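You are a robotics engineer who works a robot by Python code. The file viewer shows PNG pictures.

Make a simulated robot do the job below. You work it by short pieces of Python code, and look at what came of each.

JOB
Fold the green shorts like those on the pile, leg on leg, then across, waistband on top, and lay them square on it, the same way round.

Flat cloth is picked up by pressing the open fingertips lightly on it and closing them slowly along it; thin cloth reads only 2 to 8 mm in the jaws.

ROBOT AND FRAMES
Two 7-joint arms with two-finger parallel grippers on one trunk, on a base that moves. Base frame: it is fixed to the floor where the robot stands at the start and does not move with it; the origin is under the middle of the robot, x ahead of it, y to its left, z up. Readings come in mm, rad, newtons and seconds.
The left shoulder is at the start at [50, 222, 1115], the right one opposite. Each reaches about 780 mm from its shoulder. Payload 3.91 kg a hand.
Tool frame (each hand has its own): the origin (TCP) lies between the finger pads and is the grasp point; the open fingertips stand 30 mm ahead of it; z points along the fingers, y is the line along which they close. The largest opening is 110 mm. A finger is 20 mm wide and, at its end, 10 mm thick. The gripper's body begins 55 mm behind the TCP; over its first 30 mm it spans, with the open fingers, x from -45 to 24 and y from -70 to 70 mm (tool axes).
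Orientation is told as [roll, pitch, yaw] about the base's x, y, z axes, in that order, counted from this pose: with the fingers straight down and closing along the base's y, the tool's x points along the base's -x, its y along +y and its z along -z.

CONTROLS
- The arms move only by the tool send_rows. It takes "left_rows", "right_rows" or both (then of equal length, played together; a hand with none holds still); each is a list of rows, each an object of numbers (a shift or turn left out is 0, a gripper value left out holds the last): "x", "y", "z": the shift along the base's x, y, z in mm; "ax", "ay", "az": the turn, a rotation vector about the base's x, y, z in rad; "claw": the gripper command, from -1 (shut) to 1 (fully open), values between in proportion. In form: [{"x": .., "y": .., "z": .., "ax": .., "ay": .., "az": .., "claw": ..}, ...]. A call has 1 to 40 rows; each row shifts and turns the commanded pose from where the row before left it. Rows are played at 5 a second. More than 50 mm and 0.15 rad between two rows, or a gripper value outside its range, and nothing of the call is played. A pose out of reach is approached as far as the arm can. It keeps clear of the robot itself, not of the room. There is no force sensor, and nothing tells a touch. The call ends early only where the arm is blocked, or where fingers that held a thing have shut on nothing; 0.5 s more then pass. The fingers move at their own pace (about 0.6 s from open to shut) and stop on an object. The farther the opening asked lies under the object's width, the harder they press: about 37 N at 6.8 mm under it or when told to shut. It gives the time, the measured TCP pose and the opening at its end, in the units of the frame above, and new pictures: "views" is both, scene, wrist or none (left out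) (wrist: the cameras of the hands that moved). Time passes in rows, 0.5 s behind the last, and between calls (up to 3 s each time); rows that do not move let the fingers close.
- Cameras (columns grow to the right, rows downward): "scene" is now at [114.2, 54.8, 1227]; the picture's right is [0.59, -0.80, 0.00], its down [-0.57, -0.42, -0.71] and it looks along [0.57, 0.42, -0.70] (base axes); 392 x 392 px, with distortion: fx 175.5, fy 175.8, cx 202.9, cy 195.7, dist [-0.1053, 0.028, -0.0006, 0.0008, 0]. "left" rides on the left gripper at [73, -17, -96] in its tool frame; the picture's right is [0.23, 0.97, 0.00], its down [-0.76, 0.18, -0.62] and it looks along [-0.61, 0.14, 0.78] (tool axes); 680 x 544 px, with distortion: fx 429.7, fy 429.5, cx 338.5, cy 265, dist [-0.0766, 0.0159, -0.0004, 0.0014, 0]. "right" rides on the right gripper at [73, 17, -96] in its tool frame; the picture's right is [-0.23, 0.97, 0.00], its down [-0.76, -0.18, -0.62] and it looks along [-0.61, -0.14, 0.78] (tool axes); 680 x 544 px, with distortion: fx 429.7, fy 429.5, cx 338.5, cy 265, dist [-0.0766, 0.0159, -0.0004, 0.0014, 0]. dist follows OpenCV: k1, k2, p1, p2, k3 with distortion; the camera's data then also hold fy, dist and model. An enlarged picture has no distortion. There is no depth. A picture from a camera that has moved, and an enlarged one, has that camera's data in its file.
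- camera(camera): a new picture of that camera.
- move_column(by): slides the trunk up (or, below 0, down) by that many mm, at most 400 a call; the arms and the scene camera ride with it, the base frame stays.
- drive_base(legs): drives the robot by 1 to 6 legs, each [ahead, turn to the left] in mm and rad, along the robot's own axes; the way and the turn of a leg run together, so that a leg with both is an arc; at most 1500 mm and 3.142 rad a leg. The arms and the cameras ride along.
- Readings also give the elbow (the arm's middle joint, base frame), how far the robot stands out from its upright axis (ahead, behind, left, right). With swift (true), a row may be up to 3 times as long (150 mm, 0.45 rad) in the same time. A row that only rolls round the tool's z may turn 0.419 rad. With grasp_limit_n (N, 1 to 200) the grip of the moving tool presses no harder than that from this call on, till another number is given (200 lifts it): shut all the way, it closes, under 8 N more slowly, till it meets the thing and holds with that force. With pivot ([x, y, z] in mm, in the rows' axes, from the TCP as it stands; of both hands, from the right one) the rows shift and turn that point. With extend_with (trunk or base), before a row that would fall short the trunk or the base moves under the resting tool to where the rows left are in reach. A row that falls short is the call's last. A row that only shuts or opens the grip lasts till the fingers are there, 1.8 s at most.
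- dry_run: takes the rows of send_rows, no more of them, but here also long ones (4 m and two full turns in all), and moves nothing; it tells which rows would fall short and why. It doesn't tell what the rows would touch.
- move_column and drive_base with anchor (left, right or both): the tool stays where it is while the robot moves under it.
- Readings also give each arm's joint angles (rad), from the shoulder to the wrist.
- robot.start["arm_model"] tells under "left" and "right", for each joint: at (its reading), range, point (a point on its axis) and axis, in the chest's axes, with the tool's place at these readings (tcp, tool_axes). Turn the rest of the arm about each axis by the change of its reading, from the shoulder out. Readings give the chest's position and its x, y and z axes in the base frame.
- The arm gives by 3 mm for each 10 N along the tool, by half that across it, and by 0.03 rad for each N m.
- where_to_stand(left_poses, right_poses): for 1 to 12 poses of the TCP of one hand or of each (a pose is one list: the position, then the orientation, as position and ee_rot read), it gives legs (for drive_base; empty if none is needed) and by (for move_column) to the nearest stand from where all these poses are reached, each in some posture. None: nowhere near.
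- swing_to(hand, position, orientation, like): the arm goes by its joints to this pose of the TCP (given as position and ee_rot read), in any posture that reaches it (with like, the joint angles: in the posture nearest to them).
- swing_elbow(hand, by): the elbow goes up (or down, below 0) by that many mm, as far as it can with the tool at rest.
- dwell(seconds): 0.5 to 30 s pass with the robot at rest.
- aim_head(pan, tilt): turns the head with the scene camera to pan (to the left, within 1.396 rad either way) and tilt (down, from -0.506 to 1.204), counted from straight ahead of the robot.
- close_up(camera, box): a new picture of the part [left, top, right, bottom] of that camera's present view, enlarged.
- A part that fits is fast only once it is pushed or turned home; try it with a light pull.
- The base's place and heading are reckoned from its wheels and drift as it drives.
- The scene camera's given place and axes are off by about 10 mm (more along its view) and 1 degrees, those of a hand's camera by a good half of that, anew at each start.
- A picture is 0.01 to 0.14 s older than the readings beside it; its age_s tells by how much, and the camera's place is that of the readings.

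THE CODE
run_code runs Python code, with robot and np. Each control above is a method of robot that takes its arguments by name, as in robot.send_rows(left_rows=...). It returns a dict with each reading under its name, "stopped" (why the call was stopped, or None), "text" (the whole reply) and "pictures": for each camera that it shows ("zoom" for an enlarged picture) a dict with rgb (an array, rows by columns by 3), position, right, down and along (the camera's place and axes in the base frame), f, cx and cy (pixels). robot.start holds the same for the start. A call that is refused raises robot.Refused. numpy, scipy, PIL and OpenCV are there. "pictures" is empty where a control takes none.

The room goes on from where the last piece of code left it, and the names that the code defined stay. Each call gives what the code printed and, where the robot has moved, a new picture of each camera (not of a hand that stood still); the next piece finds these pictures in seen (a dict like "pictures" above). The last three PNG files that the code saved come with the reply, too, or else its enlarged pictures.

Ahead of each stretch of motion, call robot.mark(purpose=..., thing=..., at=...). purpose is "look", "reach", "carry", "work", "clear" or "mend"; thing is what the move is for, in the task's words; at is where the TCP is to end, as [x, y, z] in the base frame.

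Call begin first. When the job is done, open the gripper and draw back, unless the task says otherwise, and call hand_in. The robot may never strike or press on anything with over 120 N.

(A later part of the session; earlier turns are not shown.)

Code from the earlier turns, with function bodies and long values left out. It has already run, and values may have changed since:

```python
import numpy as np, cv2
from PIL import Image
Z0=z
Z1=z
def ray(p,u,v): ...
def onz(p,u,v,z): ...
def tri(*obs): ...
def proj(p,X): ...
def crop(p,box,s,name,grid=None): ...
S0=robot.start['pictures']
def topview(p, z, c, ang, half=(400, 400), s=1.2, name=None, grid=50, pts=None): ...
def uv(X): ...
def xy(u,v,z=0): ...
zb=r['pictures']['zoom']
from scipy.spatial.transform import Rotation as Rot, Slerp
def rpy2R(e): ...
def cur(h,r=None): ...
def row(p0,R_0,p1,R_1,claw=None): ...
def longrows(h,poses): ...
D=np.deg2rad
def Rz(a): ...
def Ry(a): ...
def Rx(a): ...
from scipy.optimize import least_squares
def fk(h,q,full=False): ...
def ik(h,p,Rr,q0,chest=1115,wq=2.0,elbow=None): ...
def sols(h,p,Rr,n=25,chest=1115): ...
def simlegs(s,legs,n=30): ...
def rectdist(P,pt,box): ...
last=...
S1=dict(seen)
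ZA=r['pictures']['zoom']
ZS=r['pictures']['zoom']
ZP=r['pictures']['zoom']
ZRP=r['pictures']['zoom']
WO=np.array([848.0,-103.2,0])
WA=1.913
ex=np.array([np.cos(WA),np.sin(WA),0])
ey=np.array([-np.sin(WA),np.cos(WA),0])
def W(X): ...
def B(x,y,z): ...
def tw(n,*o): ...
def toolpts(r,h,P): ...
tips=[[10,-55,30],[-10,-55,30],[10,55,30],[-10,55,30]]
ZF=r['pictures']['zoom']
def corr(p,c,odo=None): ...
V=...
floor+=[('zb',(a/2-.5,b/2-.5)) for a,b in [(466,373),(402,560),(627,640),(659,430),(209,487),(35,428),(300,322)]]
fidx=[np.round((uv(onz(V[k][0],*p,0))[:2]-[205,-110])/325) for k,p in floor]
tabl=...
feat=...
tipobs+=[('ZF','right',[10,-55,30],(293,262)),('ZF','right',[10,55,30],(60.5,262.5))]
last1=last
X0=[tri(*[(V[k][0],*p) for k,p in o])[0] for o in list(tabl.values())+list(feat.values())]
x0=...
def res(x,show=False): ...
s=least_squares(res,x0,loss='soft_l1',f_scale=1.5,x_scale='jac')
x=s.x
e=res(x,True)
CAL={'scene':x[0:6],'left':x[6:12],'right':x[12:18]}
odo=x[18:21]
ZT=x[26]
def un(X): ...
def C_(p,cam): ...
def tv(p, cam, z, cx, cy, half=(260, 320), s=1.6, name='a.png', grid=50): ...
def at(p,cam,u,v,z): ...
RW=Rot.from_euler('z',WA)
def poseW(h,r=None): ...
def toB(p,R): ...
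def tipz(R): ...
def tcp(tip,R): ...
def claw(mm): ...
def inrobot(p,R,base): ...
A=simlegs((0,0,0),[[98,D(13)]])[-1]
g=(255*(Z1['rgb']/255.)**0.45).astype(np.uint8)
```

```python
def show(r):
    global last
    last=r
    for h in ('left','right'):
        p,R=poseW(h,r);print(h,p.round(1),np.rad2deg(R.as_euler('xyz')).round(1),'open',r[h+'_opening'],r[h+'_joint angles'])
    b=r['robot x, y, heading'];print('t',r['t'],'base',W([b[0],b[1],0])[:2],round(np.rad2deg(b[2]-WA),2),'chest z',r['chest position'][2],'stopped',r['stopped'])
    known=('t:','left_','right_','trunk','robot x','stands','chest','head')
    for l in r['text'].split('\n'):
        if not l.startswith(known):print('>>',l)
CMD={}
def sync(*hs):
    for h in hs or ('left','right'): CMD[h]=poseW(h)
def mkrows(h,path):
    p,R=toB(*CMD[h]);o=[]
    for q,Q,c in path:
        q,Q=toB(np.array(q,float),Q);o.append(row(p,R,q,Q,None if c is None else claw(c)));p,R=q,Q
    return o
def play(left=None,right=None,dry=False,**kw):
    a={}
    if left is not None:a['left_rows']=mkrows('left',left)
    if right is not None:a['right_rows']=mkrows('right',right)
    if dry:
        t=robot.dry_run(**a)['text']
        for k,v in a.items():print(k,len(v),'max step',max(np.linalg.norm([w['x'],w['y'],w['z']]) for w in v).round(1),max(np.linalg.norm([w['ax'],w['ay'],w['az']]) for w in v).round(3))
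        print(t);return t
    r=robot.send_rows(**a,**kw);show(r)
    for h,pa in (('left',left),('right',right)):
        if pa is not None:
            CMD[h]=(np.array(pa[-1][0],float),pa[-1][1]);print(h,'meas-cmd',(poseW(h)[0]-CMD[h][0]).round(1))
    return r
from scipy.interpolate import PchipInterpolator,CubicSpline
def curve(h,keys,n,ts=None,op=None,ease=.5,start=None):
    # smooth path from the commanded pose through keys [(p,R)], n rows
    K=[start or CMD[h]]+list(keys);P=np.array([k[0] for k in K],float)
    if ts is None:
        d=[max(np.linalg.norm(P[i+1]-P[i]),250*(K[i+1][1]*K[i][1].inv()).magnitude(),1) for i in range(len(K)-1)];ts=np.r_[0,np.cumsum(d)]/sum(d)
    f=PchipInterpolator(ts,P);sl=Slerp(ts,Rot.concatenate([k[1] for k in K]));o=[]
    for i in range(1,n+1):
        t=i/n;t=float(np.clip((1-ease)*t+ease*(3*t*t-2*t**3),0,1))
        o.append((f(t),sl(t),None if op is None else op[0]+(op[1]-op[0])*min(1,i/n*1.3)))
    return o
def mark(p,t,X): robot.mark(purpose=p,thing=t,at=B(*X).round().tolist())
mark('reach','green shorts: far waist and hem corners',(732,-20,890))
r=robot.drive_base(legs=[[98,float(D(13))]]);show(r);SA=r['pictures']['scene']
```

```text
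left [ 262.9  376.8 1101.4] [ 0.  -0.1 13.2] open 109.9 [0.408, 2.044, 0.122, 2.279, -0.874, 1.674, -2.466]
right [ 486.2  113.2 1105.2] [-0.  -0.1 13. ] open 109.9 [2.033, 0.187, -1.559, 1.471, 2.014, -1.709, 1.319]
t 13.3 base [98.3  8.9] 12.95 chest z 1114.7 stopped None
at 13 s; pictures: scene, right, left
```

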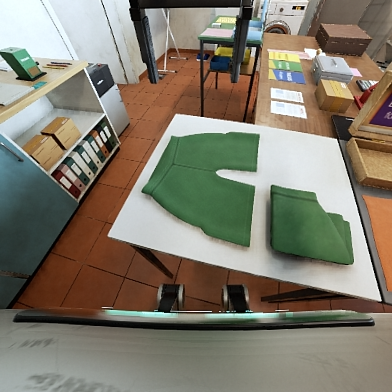

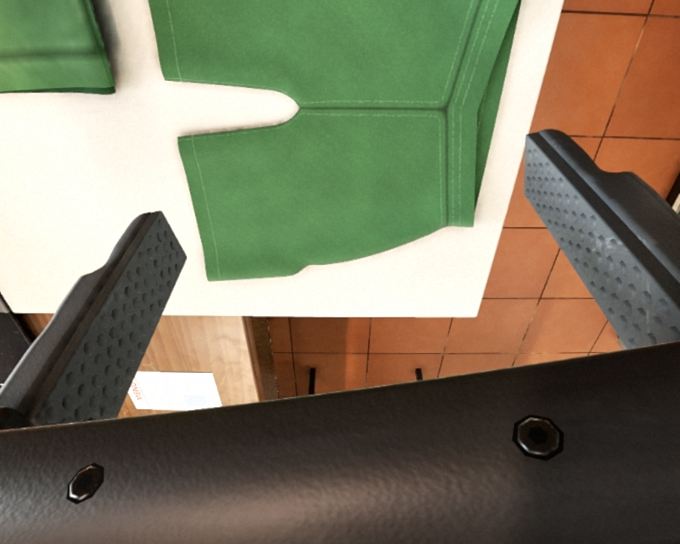

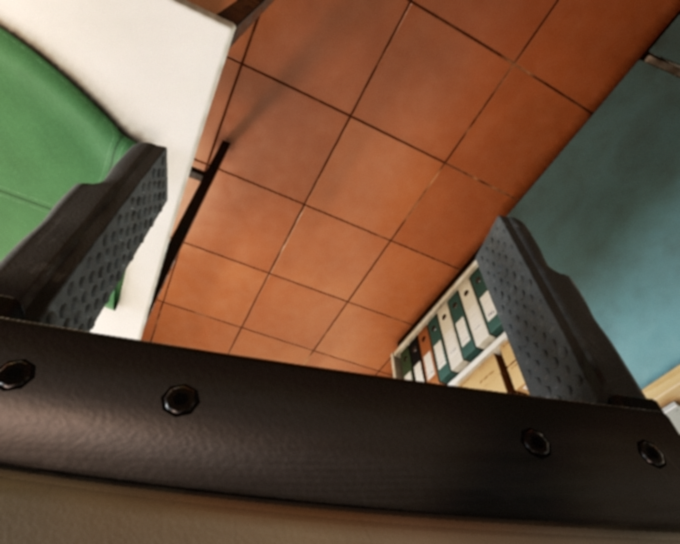

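```python
S2=dict(seen);sync()
for n,(u,v) in dict(hemFO=(207.5,281),hemFI=(177.5,138),crotch=(300,108),wFar=(473,226),wSeam=(447,226),tabA=(477.5,317)).items(): print(n,at(S2['right'],'right',u,v,798 if n=='tabA' else 803),at(S2['right'],'right',u,v,811))
tv(S2['right'],'right',803,660,100,(170,230),2.2,'a.png')
def baseW():
    b=last['robot x, y, heading'];return np.array([*W([b[0],b[1],0])[:2],b[2]-WA])
pr,Rr_=inrobot((645,238,905),Rz(90),baseW());qL,ep,er=ik('left',pr,Rr_,np.array([1.62,.2,-1.75,.8,-1.47,1.45,-1.18]));print(qL,ep)
q0=np.array(last['left_joint angles']);bw=baseW()
for t in np.linspace(0,1,11):
    tc,T,pts=fk('left',q0+(qL-q0)*t,True);print((Rot.from_euler('z',bw[2]).apply(tc)+[bw[0],bw[1],1115]).round(),T[:,2].round(2))
pathR=curve('right',[((726,-20,905),Rz(90))],13,op=(110,48))
play(right=pathR,dry=True)
```

```text
hemFO [753.9 -41.8 803. ] [747.  -38.6 811. ]
hemFI [575.9 -38.6 803. ] [572.7 -35.5 811. ]
crotch [548.2  78.8 803. ] [545.5  79.5 811. ]
wFar [673.5 259.5 803. ] [668.2 256.5 811. ]
wSeam [673.8 231.2 803. ] [668.5 228.7 811. ]
tabA [817.7 296.1 798. ] [804.5 290.  811. ]
[ 1.6   0.2  -1.74  0.87 -1.44  1.47 -1.14] 0.0032898953776188556
[ 266.  376. 1102.] [-0.  0. -1.]
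[ 298.  402. 1092.] [ 0.06 -0.22 -0.97]
[ 334.  422. 1070.] [ 0.09 -0.4  -0.91]
[ 375.  429. 1039.] [ 0.08 -0.53 -0.85]
[ 421.  418. 1003.] [ 0.04 -0.61 -0.79]
[468. 391. 967.] [-0.02 -0.64 -0.77]
[510. 353. 936.] [-0.09 -0.61 -0.78]
[547. 312. 910.] [-0.15 -0.53 -0.83]
[580. 276. 894.] [-0.17 -0.4  -0.9 ]
[611. 251. 890.] [-0.12 -0.21 -0.97]
[645. 238. 905.] [-0.  0. -1.]
right_rows 13 max step 32.6 0.129
every row is in reach
at 13 s; pictures: scene, a.png
```

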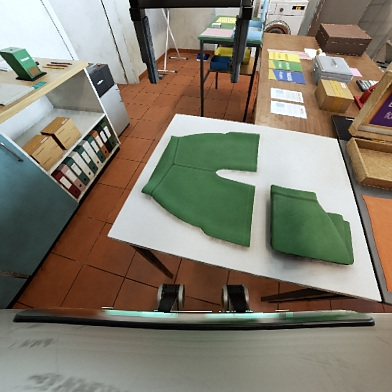

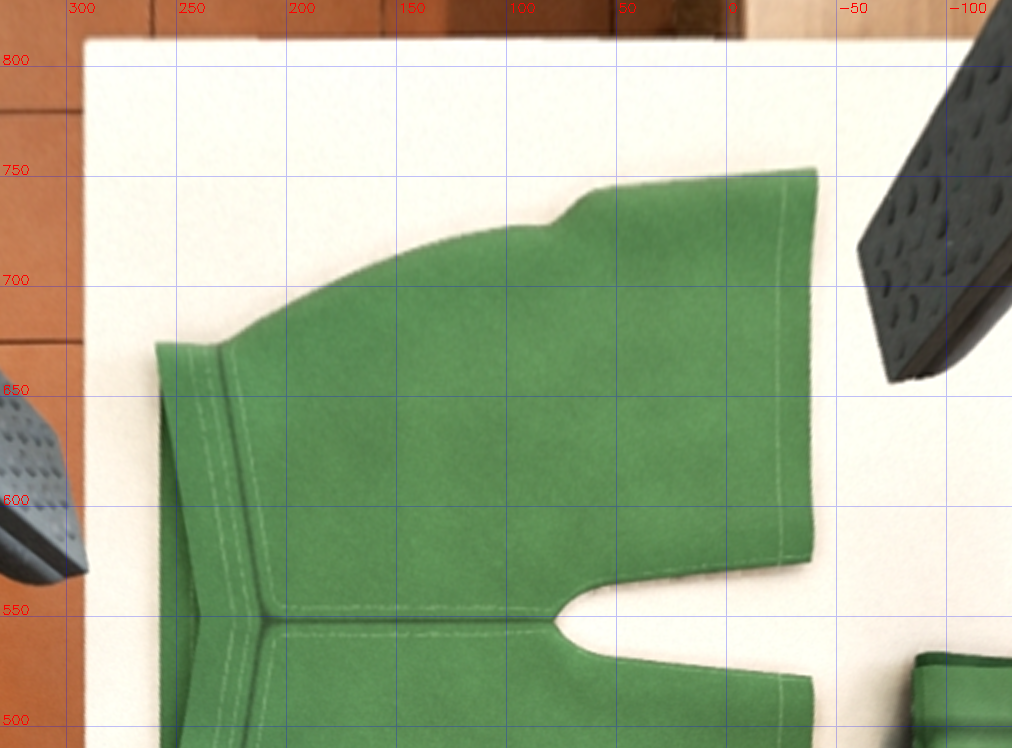

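```python
mark('reach','green shorts: far hem corner',(726,-20,905))
r=play(right=pathR)
mark('reach','green shorts: far waist corner',(645,238,915))
pB,RB=toB(np.array([645,238,915.]),Rz(90))
r=robot.swing_to(hand='left',position=pB.tolist(),orientation=RB.as_euler('xyz').tolist(),like=qL.tolist());show(r)
```

```text
left [ 262.9  376.8 1101.5] [ 0.  -0.1 13.2] open 109.9 [0.408, 2.042, 0.12, 2.281, -0.876, 1.672, -2.464]
right [726.1 -20.1 904.2] [ 0.  -0.3 90.3] open 48.1 [1.562, 0.281, -1.651, 0.754, 1.628, -1.504, -0.874]
t 16.3 base [98.7  9. ] 13.06 chest z 1115.4 stopped None
>> right joints allow a turn about the tool's z of: [3.84, -2.094]
right meas-cmd [ 0.1 -0.1 -0.8]
left [645.6 238.1 914.7] [ 0.1 -0.2 90.1] open 109.9 [1.604, 0.176, -1.707, 0.833, -1.461, 1.501, -1.15]
right [726.2 -20.2 904.5] [-0.1 -0.2 90.2] open 48.1 [1.574, 0.281, -1.688, 0.757, 1.66, -1.489, -0.871]
t 20.4 base [98.7  9. ] 13.06 chest z 1116.5 stopped None
at 20 s; pictures: scene, right, left
```

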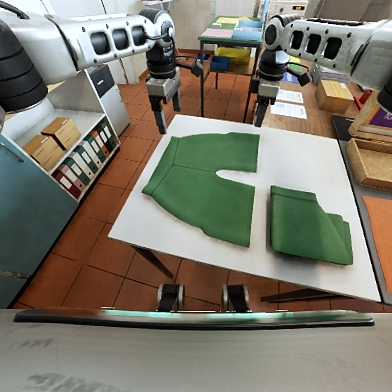

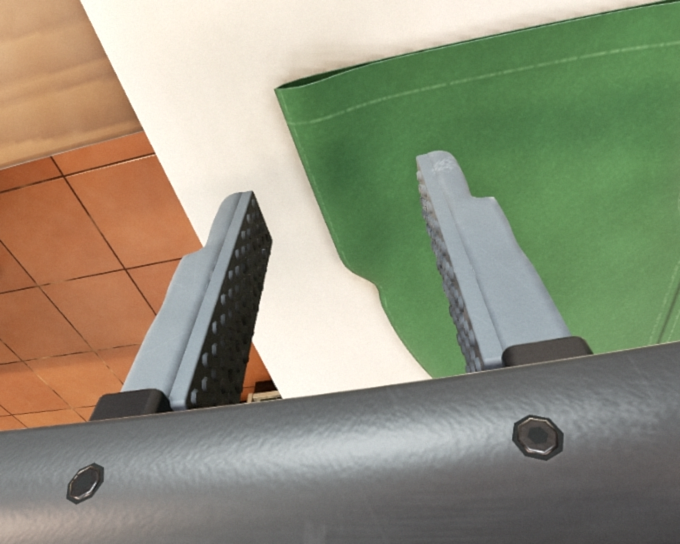

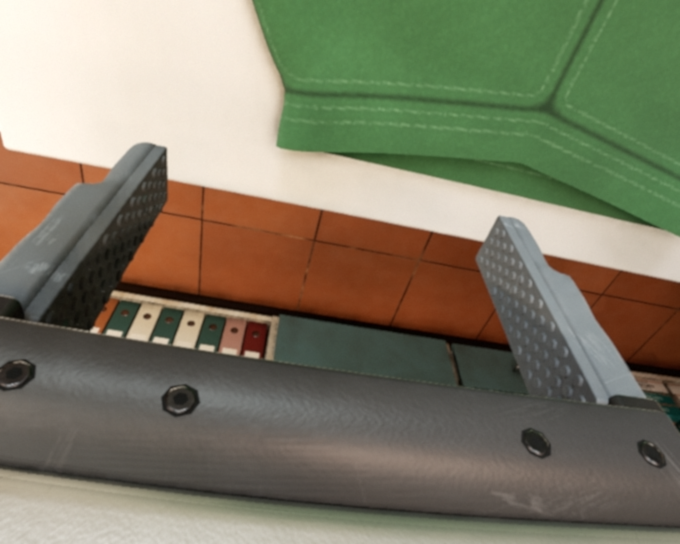

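```python
S3=dict(seen);sync('left')
def t3(n,*o):
    X,e=tri(*[(C_(p,c),u,v) for p,c,u,v in o]);print(n,W(X),e);return W(X)
t3('hemFO',(S3['right'],'right',275.5,89.5),(S2['right'],'right',207.5,281))
t3('wFar',(S3['left'],'left',277.5,146),(S2['right'],'right',473,226))
t3('wSeam',(S3['left'],'left',286,92),(S2['right'],'right',447,226))
t3('seam',(S3['left'],'left',548,109),(S2['right'],'right',446,109))
t3('tabA',(S3['left'],'left',4,148),(S2['right'],'right',477.5,317))
tv(S3['right'],'right',803,720,20,(110,110),4,'a.png',grid=10*2)
tv(S3['left'],'left',803,660,235,(170,80),3,'b.png',grid=20)
print(proj(C_(S3['right'],'right'),toolpts(last,'right',[[10,-24,30],[-10,-24,30],[10,24,30]])))
```

```text
hemFO [747.9 -38.9 810.1] [0.1, 0.1]
wFar [671.1 258.3 806.8] [0.2, 0.2]
wSeam [671.2 230.5 807.2] [0.7, 0.7]
seam [547.5 210.4 803.7] [0.2, 0.2]
tabA [816.6 295.3 798.3] [0.7, 0.7]
[[251.16 185.36]
 [271.92 238.75]
 [411.55 152.04]]
at 20 s; pictures: a.png, b.png
```

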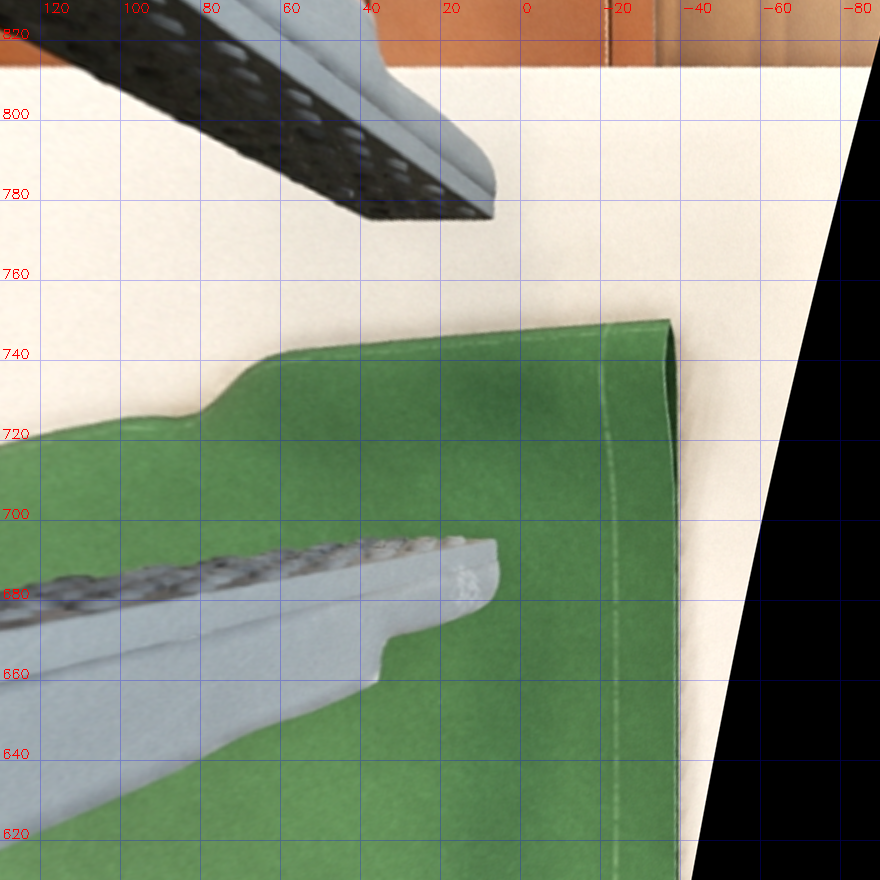

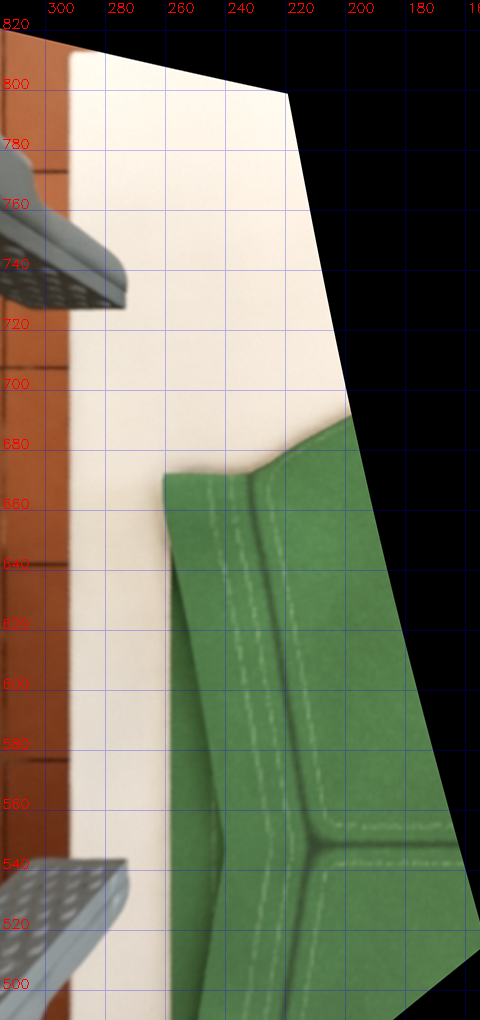

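```python
pL=curve('left',[((654.5,240,850),Rz(90)),((654.5,240,828.5),Rz(90))],8,ts=[0,.68,1],op=(110,46),ease=.8)
pR=curve('right',[((730,-20,850),Rz(90)),((730,-20,828.5),Rz(90))],8,ts=[0,.68,1],ease=.8)
pL=[(p,R,o) for (p,R,_),o in zip(pL,[85,62,48,48,48,48,48,48])]
print([p[0][2].round() for p in pL])
mark('reach','green shorts: far waist and hem corners',(730,-20,828.5))
r=play(pL,pR)
```

```text
[np.float64(908.0), np.float64(896.0), np.float64(880.0), np.float64(865.0), np.float64(851.0), np.float64(840.0), np.float64(832.0), np.float64(828.0)]
left [653.9 240.7 832.9] [ 0.   0.3 90.1] open 47.8 [1.45, 0.093, -1.731, 0.639, -1.499, 1.372, -1.25]
right [730.  -20.  832.4] [-0.2 -0.3 90.2] open 47.8 [1.433, 0.211, -1.677, 0.606, 1.609, -1.379, -0.946]
t 22.1 base [98.7  9. ] 13.06 chest z 1116.9 stopped None
>> left joints allow a turn about the tool's z of: [1.745, -4.189]
>> right joints allow a turn about the tool's z of: [3.84, -1.92]
left meas-cmd [-0.6  0.7  4.4]
right meas-cmd [ 0.  -0.   3.9]
at 22 s; pictures: scene, right, left
```

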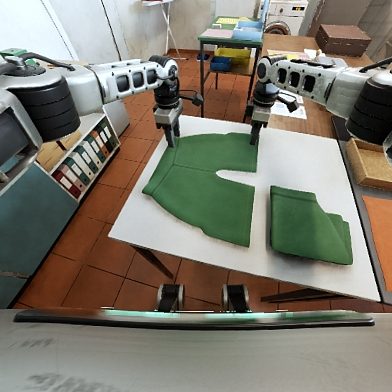

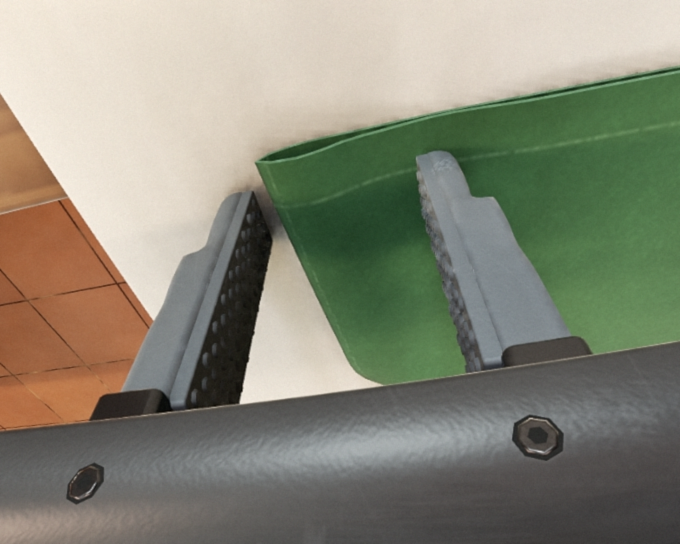

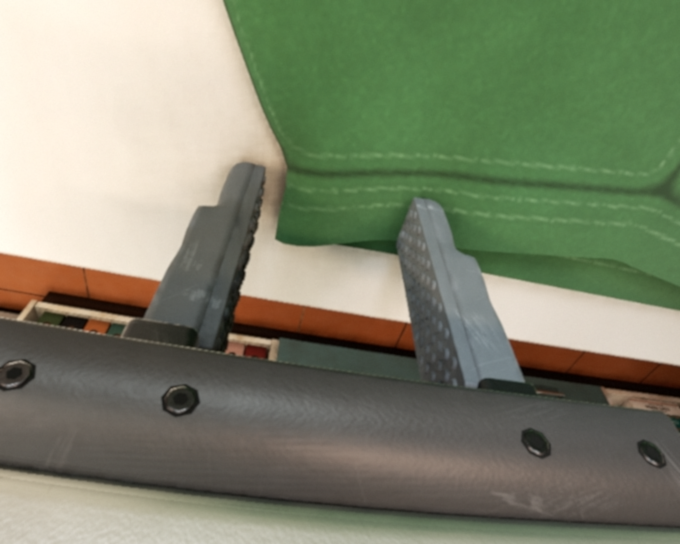

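```python
ops=[43,38,33,28,23,18,13,0,0]
def pinch(h,dvec,z,ops,o0):
    p,R=CMD[h];out=[]
    for o in ops:
        f=(o0-max(o,8))/(o0-8);q=p+np.array(dvec,float)*f;q[2]=z;out.append((q,R,o))
    return out
mark('work','green shorts: pinch the far waist and hem corners',(714,-20,830))
r=play(pinch('left',(-16,0,0),829.8,ops,48),pinch('right',(-16,0,0),829.5,ops,48))
```

```text
left [638.6 238.9 833.3] [-0.3  0.3 89.9] open 4.6 [1.466, 0.182, -1.744, 0.831, -1.517, 1.354, -1.15]
right [715.1 -19.3 832.5] [ 0.  -0.3 90.1] open 4.1 [1.44, 0.286, -1.679, 0.777, 1.59, -1.375, -0.846]
t 24.3 base [98.7  9. ] 13.06 chest z 1116.6 stopped None
>> left joints allow a turn about the tool's z of: [1.745, -4.189]
>> right joints allow a turn about the tool's z of: [3.84, -2.094]
left meas-cmd [ 0.1 -1.1  3.5]
right meas-cmd [1.1 0.7 3. ]
at 24 s; pictures: scene, right, left
```

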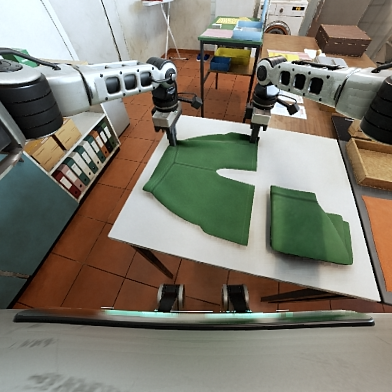

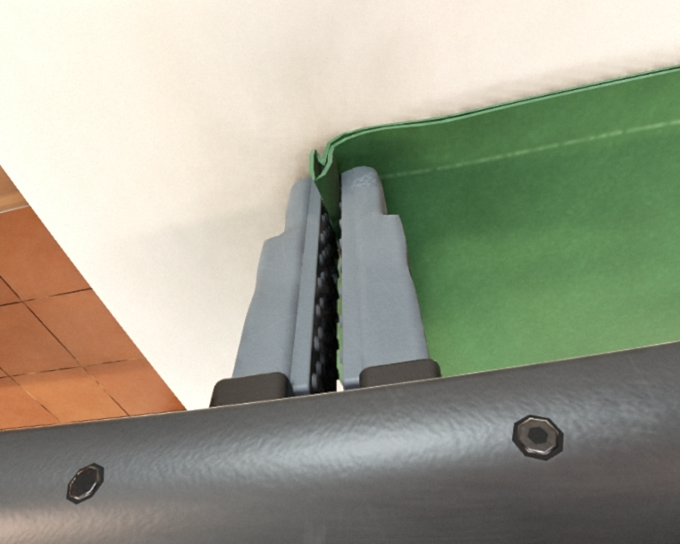

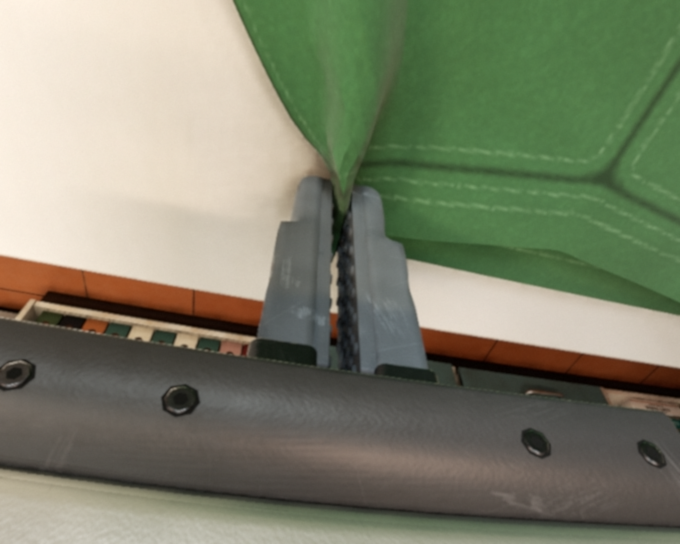

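```python
XC=547.5;ZC=802.5
def arc1(th,a0,a1,hgt,y,tilt):
    a=a0 if th<=90 else a1
    R=Ry(-tilt)*Rz(90)
    return tcp((XC+a*np.cos(D(th)),y,ZC+hgt*np.sin(D(th))),R),R,None
ths=[4,11,20,31,43,55,67,78,86,90]
pL=[arc1(t,91,0,77,240,15*t/90) for t in ths];pR=[arc1(t,166.5,0,147,-20,15*t/90) for t in ths]
t=play(pL,pR,dry=True)
if 'every row' in t:
    mark('work','green shorts: fold leg on leg',pR[-1][0])
    r=play(pL,pR)
```

```text
left_rows 10 max step 19.2 0.035
right_rows 10 max step 34.7 0.035
every row is in reach
left [539.  240.  908.8] [-15.2   0.3  89.9] open 4.3 [1.682, 0.646, -1.785, 1.799, -1.733, 1.244, -0.611]
right [540.  -20.7 978.8] [-15.1  -0.1  90. ] open 3.8 [1.82, 0.677, -1.691, 2.016, 1.497, -1.517, -0.005]
t 26.7 base [98.7  9. ] 13.06 chest z 1114.6 stopped None
>> left joints allow a turn about the tool's z of: [2.269, -3.665]
>> right joints allow a turn about the tool's z of: [2.967, -2.967]
left meas-cmd [-0.8 -0.   0.3]
right meas-cmd [ 0.2 -0.7  0.3]
at 27 s; pictures: scene, right, left
```

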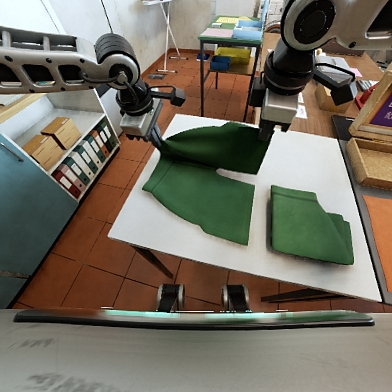

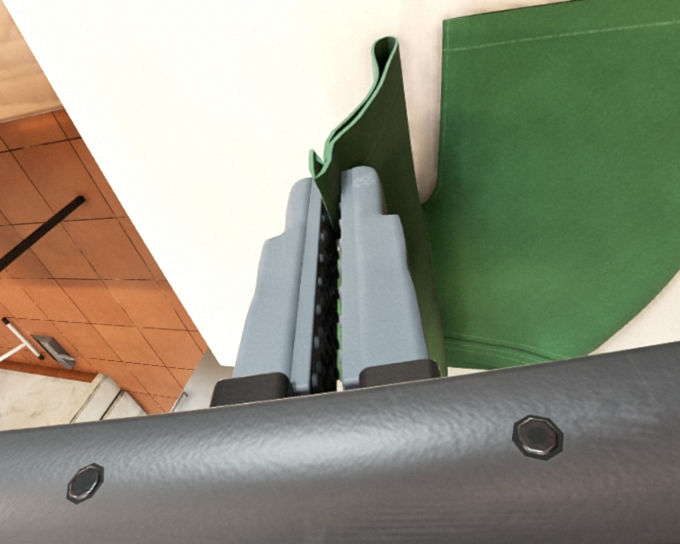

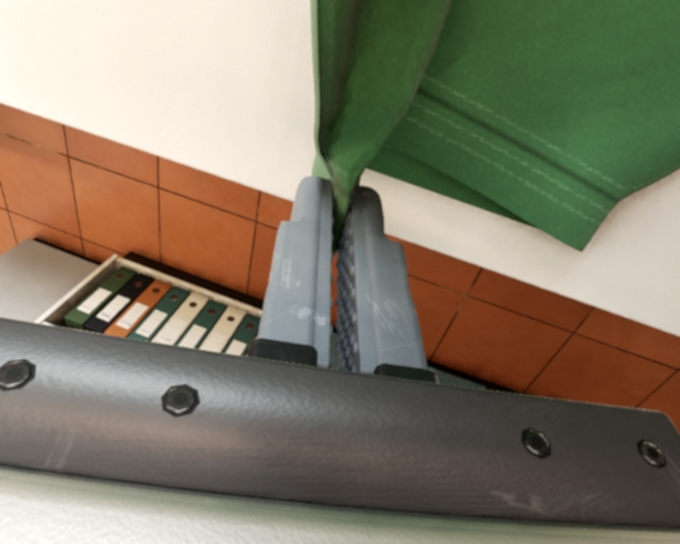

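```python
mark('work','green shorts: fold leg on leg (make room, hands held still)',CMD['right'][0])
r=robot.drive_base(legs=[[-99,float(-D(13.06))]],anchor='both');show(r)
```

```text
left [540.5 238.2 908.7] [-14.8   0.3  89.5] open 4.6 [1.658, 0.801, -1.772, 1.562, -1.688, 1.243, -0.785]
right [540.4 -21.5 978.7] [-15.    0.1  89.7] open 3.8 [1.737, 0.208, -1.662, 1.304, 1.506, -1.442, -0.463]
t 30.0 base [-2.3 -2.7] -0.29 chest z 1115.1 stopped None
at 30 s; pictures: scene
```

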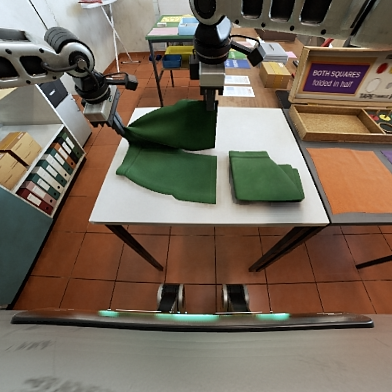

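```python
sync()
def zoom(cam,box): return robot.close_up(camera=cam,box=box)['pictures']['zoom']
ZS2=zoom('scene',[108,100,228,220]);ZP2=zoom('scene',[222,132,312,222])
tv(ZS2,'scene',803,500,110,(190,200),2.4,'a.png')
tv(ZP2,'scene',821,440,-180,(130,140),3,'b.png')
crop(ZS2,[0,0,392,392],2.4,'c.png',20)
```

```text
at 31 s; pictures: a.png, b.png, c.png
```

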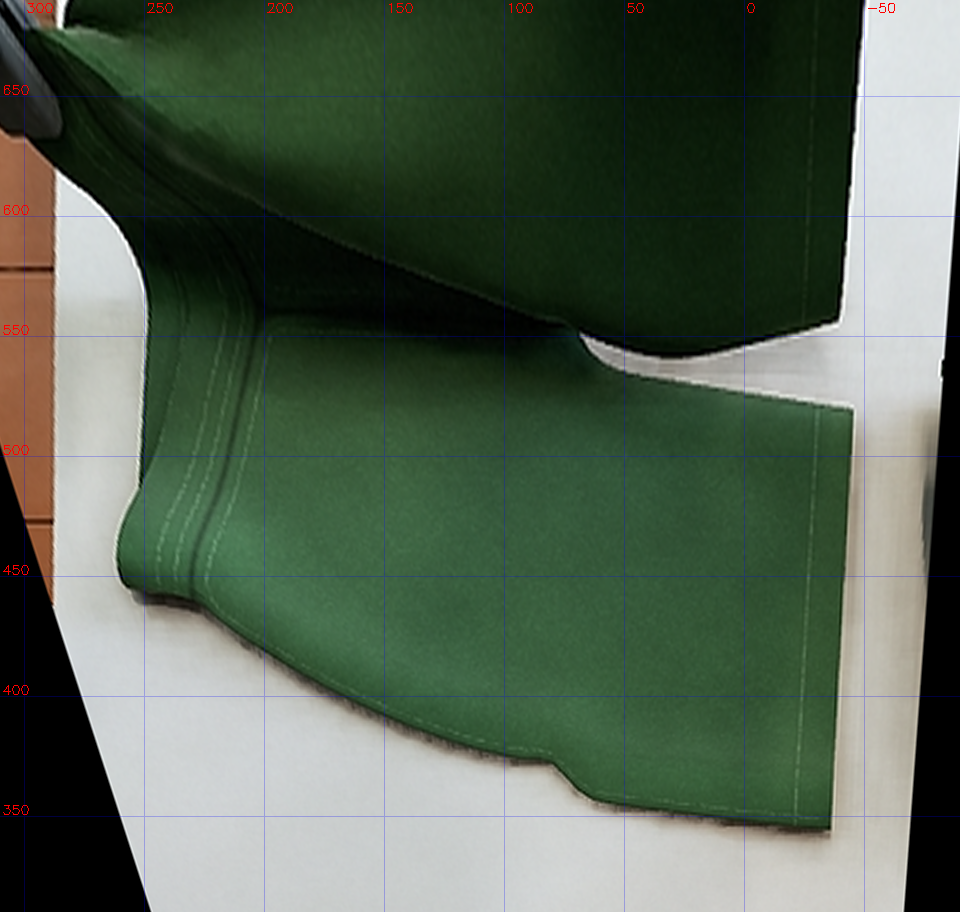

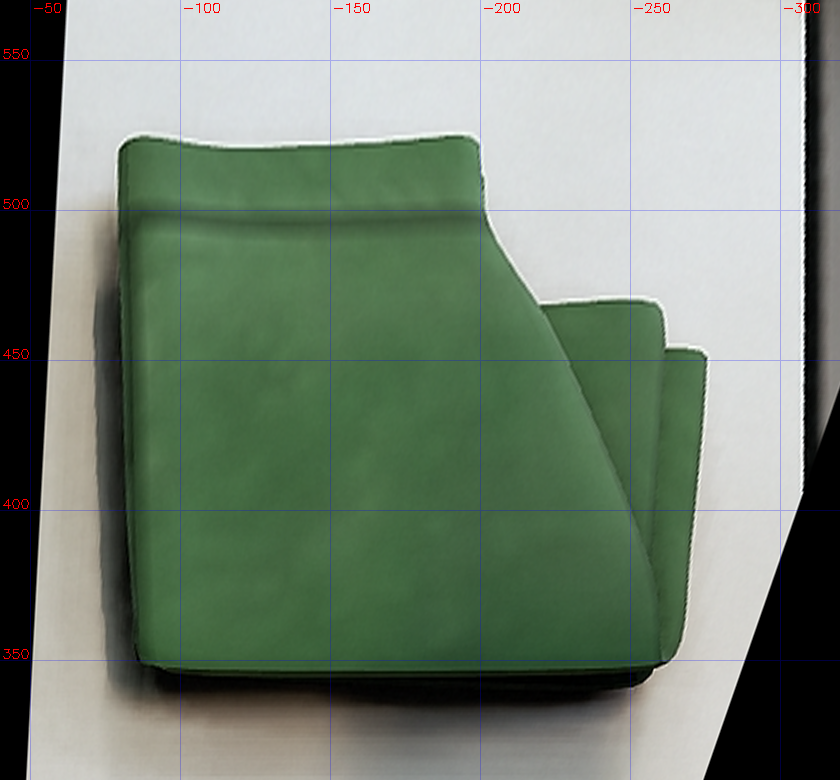

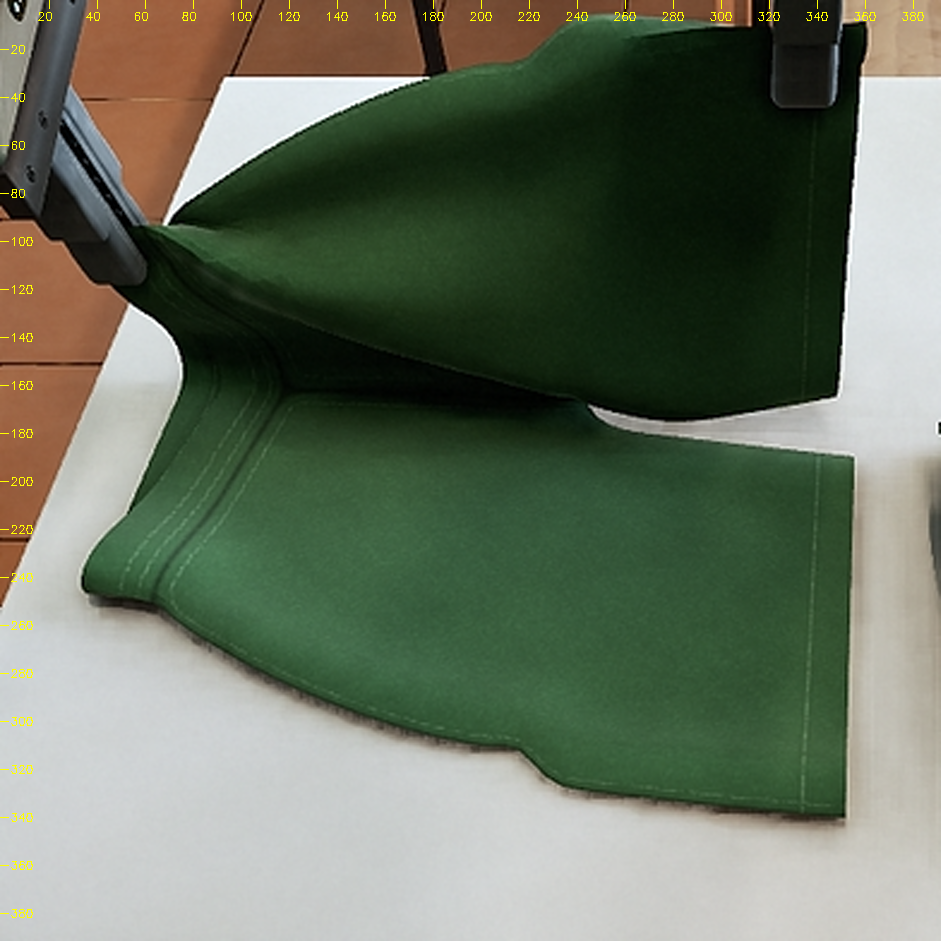

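```python
def down(h,xe,ye,ze,ts,tilt1,shrink=.05):
    p,R=CMD[h];tp=p+30*tipz(R);o=[]
    for t in ts:
        k=1-shrink*np.sin(D(2*t));Q=Ry(-(15+(tilt1-15)*t/90))*Rz(90)
        o.append((tcp((tp[0]+(xe-tp[0])*np.sin(D(t))*k,tp[1]+(ye-tp[1])*t/90,ze+(tp[2]-ze)*np.cos(D(t))*k),Q),Q,None))
    return o
ts=[4,12,22,33,44,55,65,74,82,87,90]
pL=down('left',482,237,822,ts,38);pR=down('right',388,-19,821,ts,38)
t=play(pL,pR,dry=True)
if 'every row' in t:
    mark('work','green shorts: fold leg on leg',pR[-1][0])
    r=play(pL,pR)
    ZS3=zoom('scene',[108,110,228,230]);tv(ZS3,'scene',808,460,110,(150,200),2.4,'a.png')
```

```text
left_rows 11 max step 13.3 0.049
right_rows 11 max step 29.6 0.049
every row is in reach
left [463.4 236.2 845.6] [-37.7   0.3  89.9] open 4.3 [1.456, 1.068, -1.878, 2.119, -2.527, 1.035, -0.173]
right [369.1 -18.5 844.3] [-38.1   0.1  90. ] open 3.8 [1.564, 0.209, -2.026, 2.15, 0.702, -1.518, 0.552]
t 33.5 base [-2.4 -2.6] -0.29 chest z 1114.8 stopped None
>> left joints allow a turn about the tool's z of: [3.142, -4.189]
>> right joints allow a turn about the tool's z of: [3.84, -2.967]
left meas-cmd [-0.1 -0.8 -0. ]
right meas-cmd [-0.4  0.5 -0.3]
at 33 s; pictures: scene, right, left, a.png
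```

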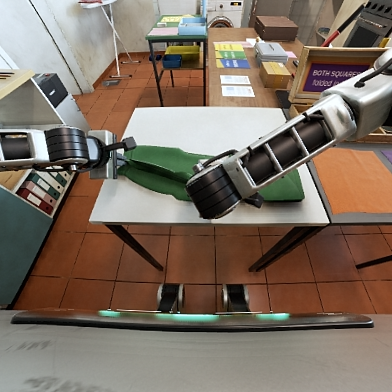

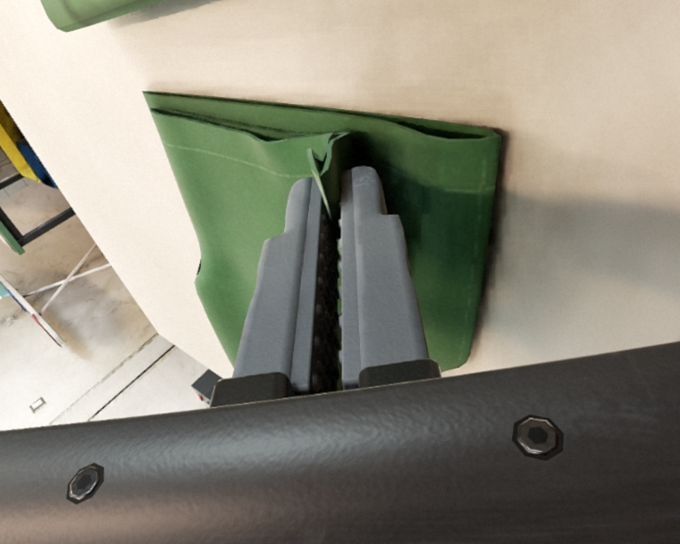

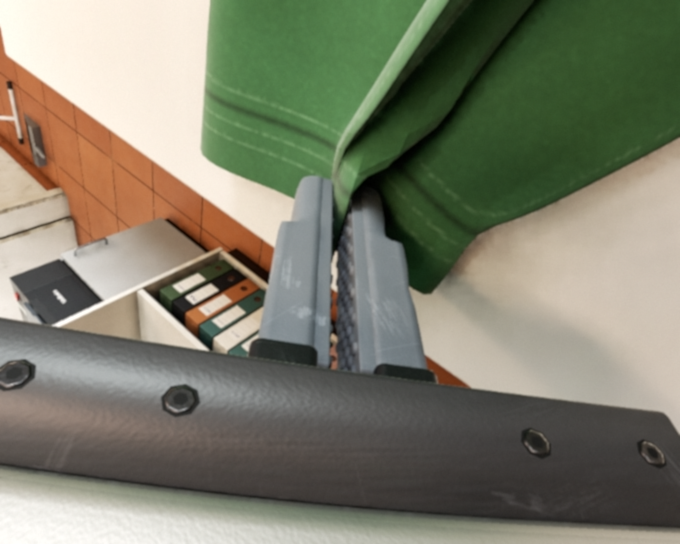

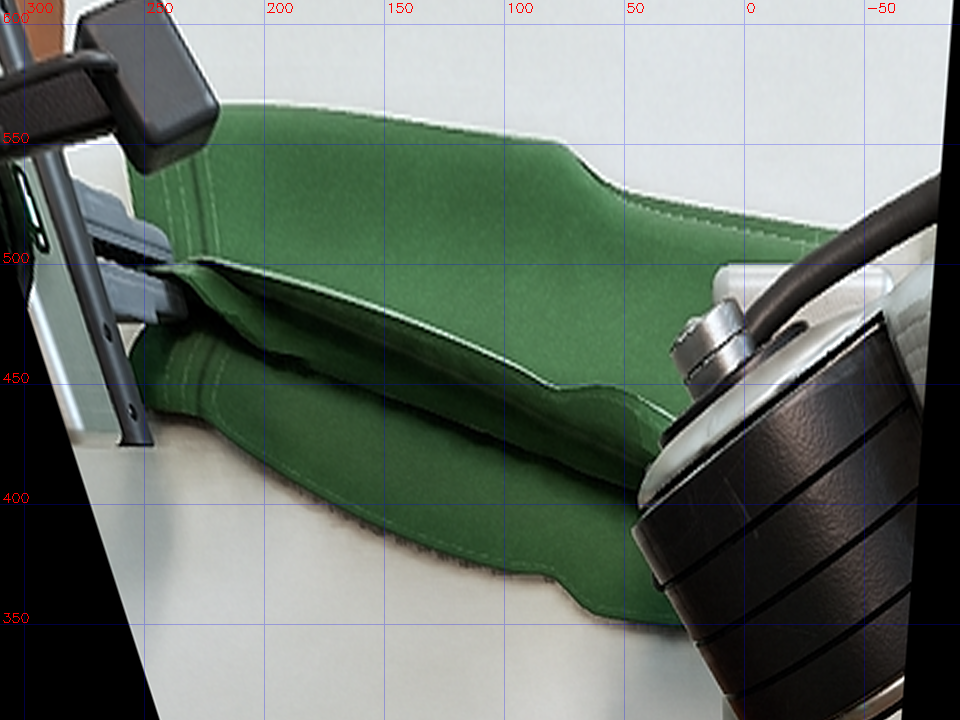

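```python
def rel(h,steps):
    p,R=CMD[h];return [(p+np.array(d,float),R,o) for d,o in steps]
st=[((0,0,1),14),((-2,0,3),22),((-8,0,4),28),((-18,0,4),28),((-30,0,5),28),((-40,0,10),28),((-46,0,22),28),((-46,0,40),28),((-42,0,55),28)]
pL=rel('left',st);pR=rel('right',st)
t=play(pL,pR,dry=True)
if 'every row' in t:
    mark('clear','green shorts',pR[-1][0])
    r=play(pL,pR)
    ZS3=zoom('scene',[108,110,228,230]);tv(ZS3,'scene',808,460,110,(150,200),2.4,'a.png')
```

```text
left_rows 9 max step 18.0 0.0
right_rows 9 max step 18.0 0.0
every row is in reach
left [421.2 236.9 901.3] [-38.1  -0.2  89.9] open 28.1 [1.574, 1.19, -1.847, 2.346, -2.428, 1.176, -0.199]
right [327.1 -19.3 900.5] [-38.    0.   89.9] open 28.1 [1.632, 0.194, -1.883, 2.325, 0.857, -1.691, 0.613]
t 35.9 base [-2.4 -2.6] -0.29 chest z 1115.1 stopped None
>> left joints allow a turn about the tool's z of: [3.142, -3.316]
>> right joints allow a turn about the tool's z of: [2.793, -3.84]
left meas-cmd [-0.3 -0.1  0.7]
right meas-cmd [-0.4 -0.3  0.9]
at 36 s; pictures: scene, right, left, a.png
```

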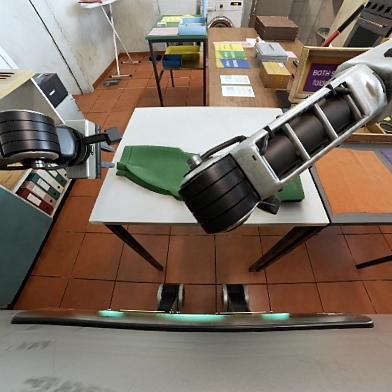

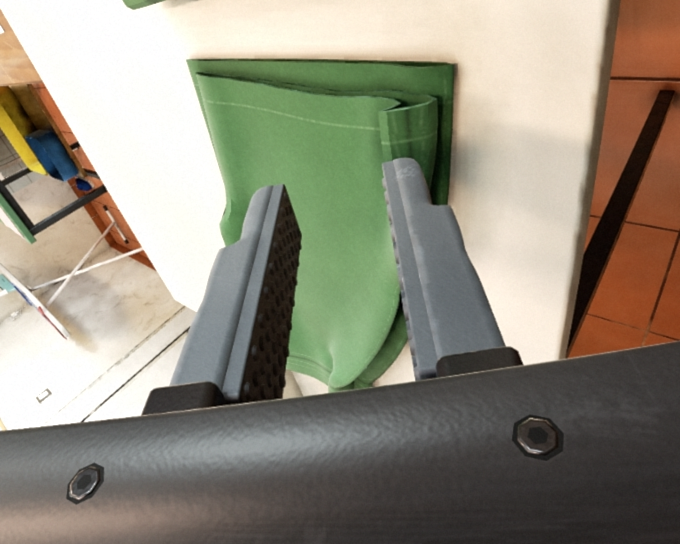

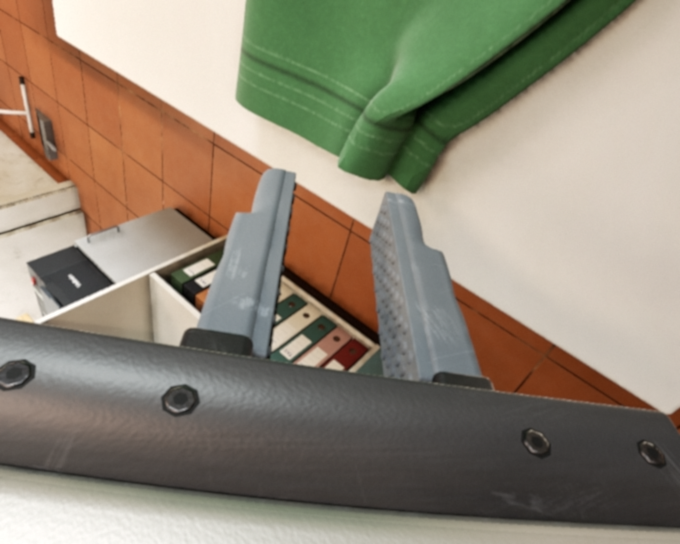

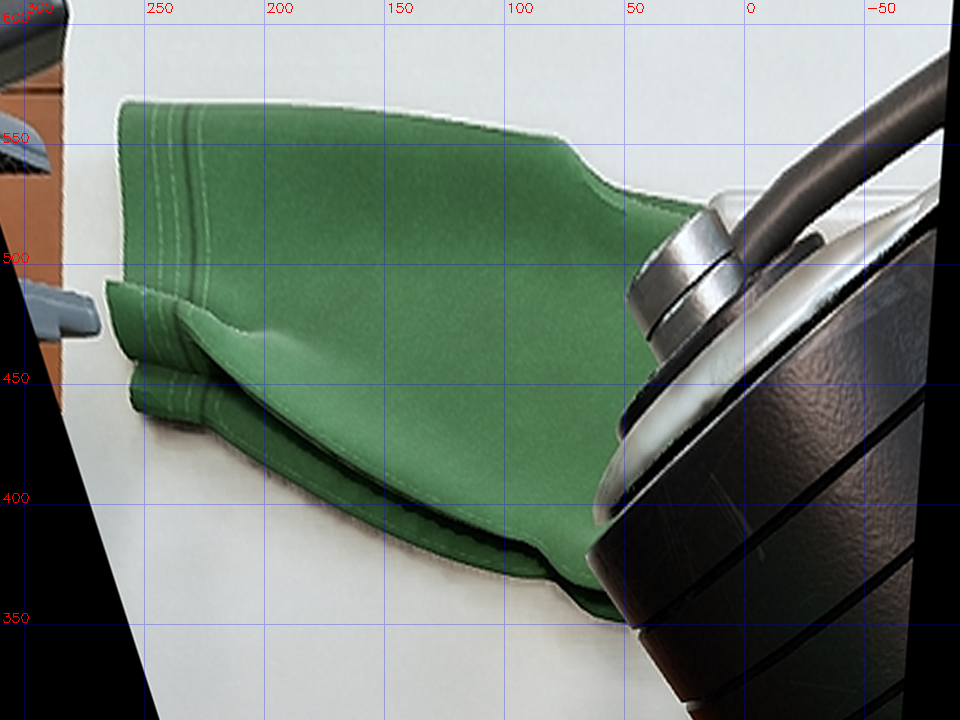

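```python
S4=dict(seen)
a=zoom('right',[330,40,480,160]);b=zoom('left',[300,70,470,206]);c=zoom('scene',[108,135,173,200]);d=zoom('right',[280,310,420,422])
Z4=(a,b,c,d)
Image.fromarray(np.hstack([a['rgb'],d['rgb']])).save('a.png');Image.fromarray(b['rgb']).save('b.png');crop(c,[0,0,392,392],2,'c.png',20)
```

```text
at 36 s; pictures: a.png, b.png, c.png
```

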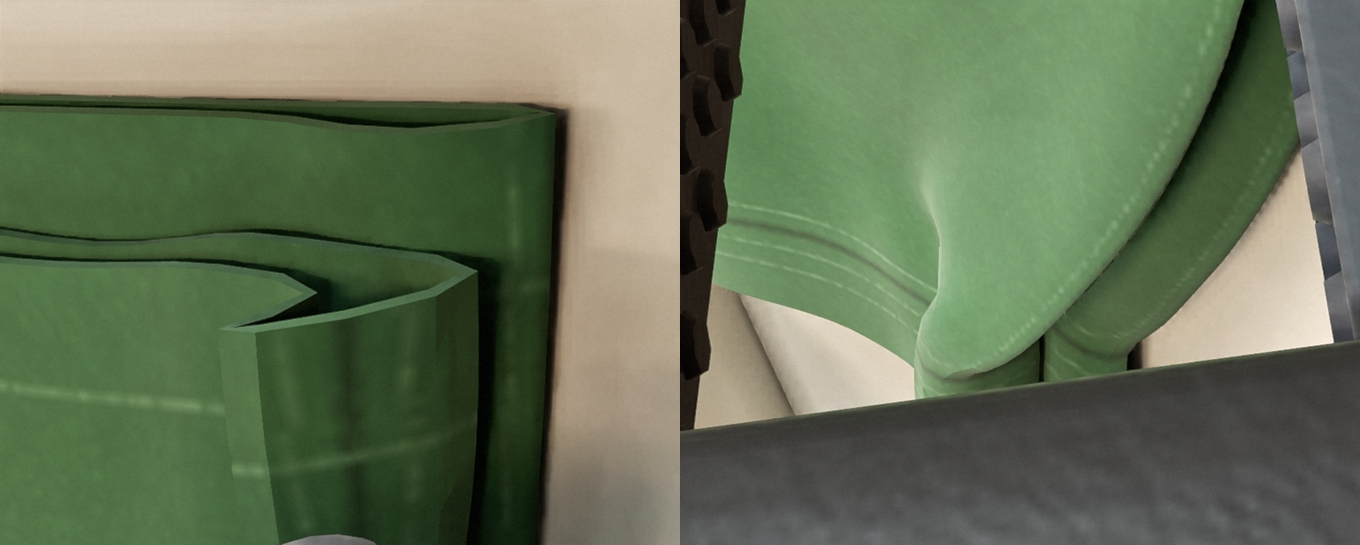

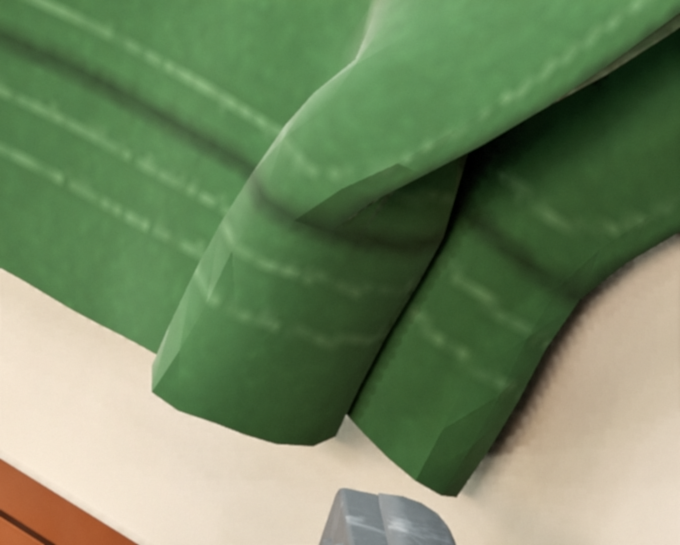

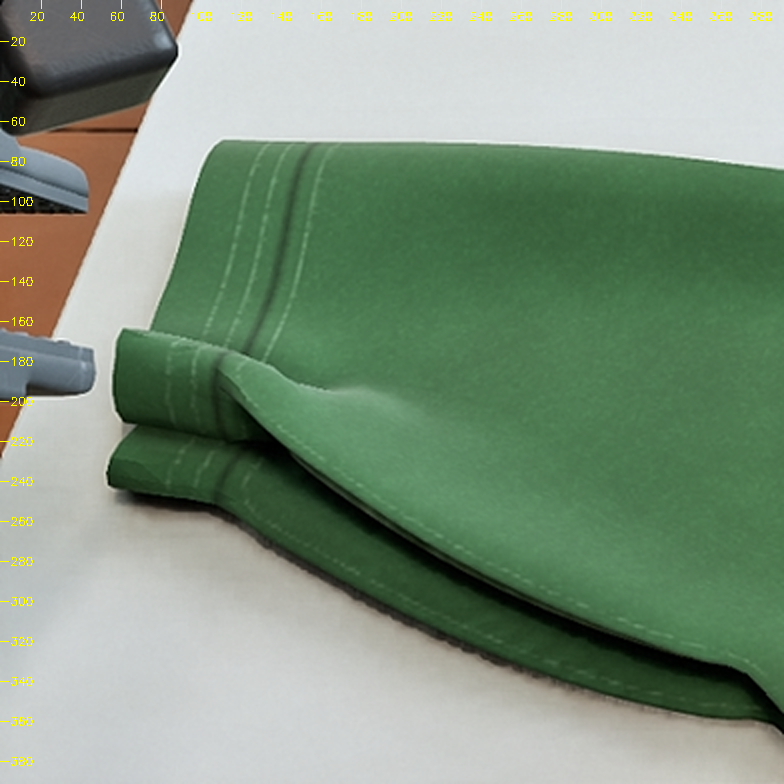

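```python
for n,(u,v) in dict(tip=(222,328),crease=(476,272),kink=(315,290),lowcorner=(555,112),flap=(100,262)).items(): print(n,[at(a,'right',u,v,z) for z in (805,812,822)])
t3('waist ear tip',(b,'left',153,392),(c,'scene',60,165))
t3('waist ear crease',(b,'left',338,432),(c,'scene',59,209))
t3('low waist corner',(b,'left',455,496),(c,'scene',55,242))
t3('ear seam top',(b,'left',255,185),(c,'scene',110,176))
t3('centre fold waist',(S4['left'],'left',237,98),(c,'scene',108,71))
tv(S4['right'],'right',808,440,40,(130,110),3.5,'a.png',grid=20)
tv(S4['left'],'left',808,490,235,(110,70),3.5,'b.png',grid=20)
```

```text
tip [array([380. , -15.8, 805. ]), array([374.7, -18.8, 812. ]), array([367.2, -23.2, 822. ])]
crease [array([350.7, -22. , 805. ]), array([346.7, -24.8, 812. ]), array([341.1, -28.7, 822. ])]
kink [array([368.2, -20. , 805. ]), array([363.4, -22.8, 812. ]), array([356.6, -26.9, 822. ])]
lowcorner [array([342.1, -35.5, 805. ]), array([338.6, -37.7, 812. ]), array([333.5, -40.8, 822. ])]
flap [array([394.3, -22.3, 805. ]), array([388.3, -25.1, 812. ]), array([379.8, -29. , 822. ])]
waist ear tip [476.8 255.  823.7] [0.3, 0.3]
waist ear crease [455.9 253.3 813.7] [0.2, 0.2]
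low waist corner [443.1 257.5 803.1] [0.8, 0.8]
ear seam top [471.1 227.7 822. ] [0.5, 0.5]
centre fold waist [553.  250.9 819.9] [0.5, 0.5]
at 36 s; pictures: a.png, b.png
```

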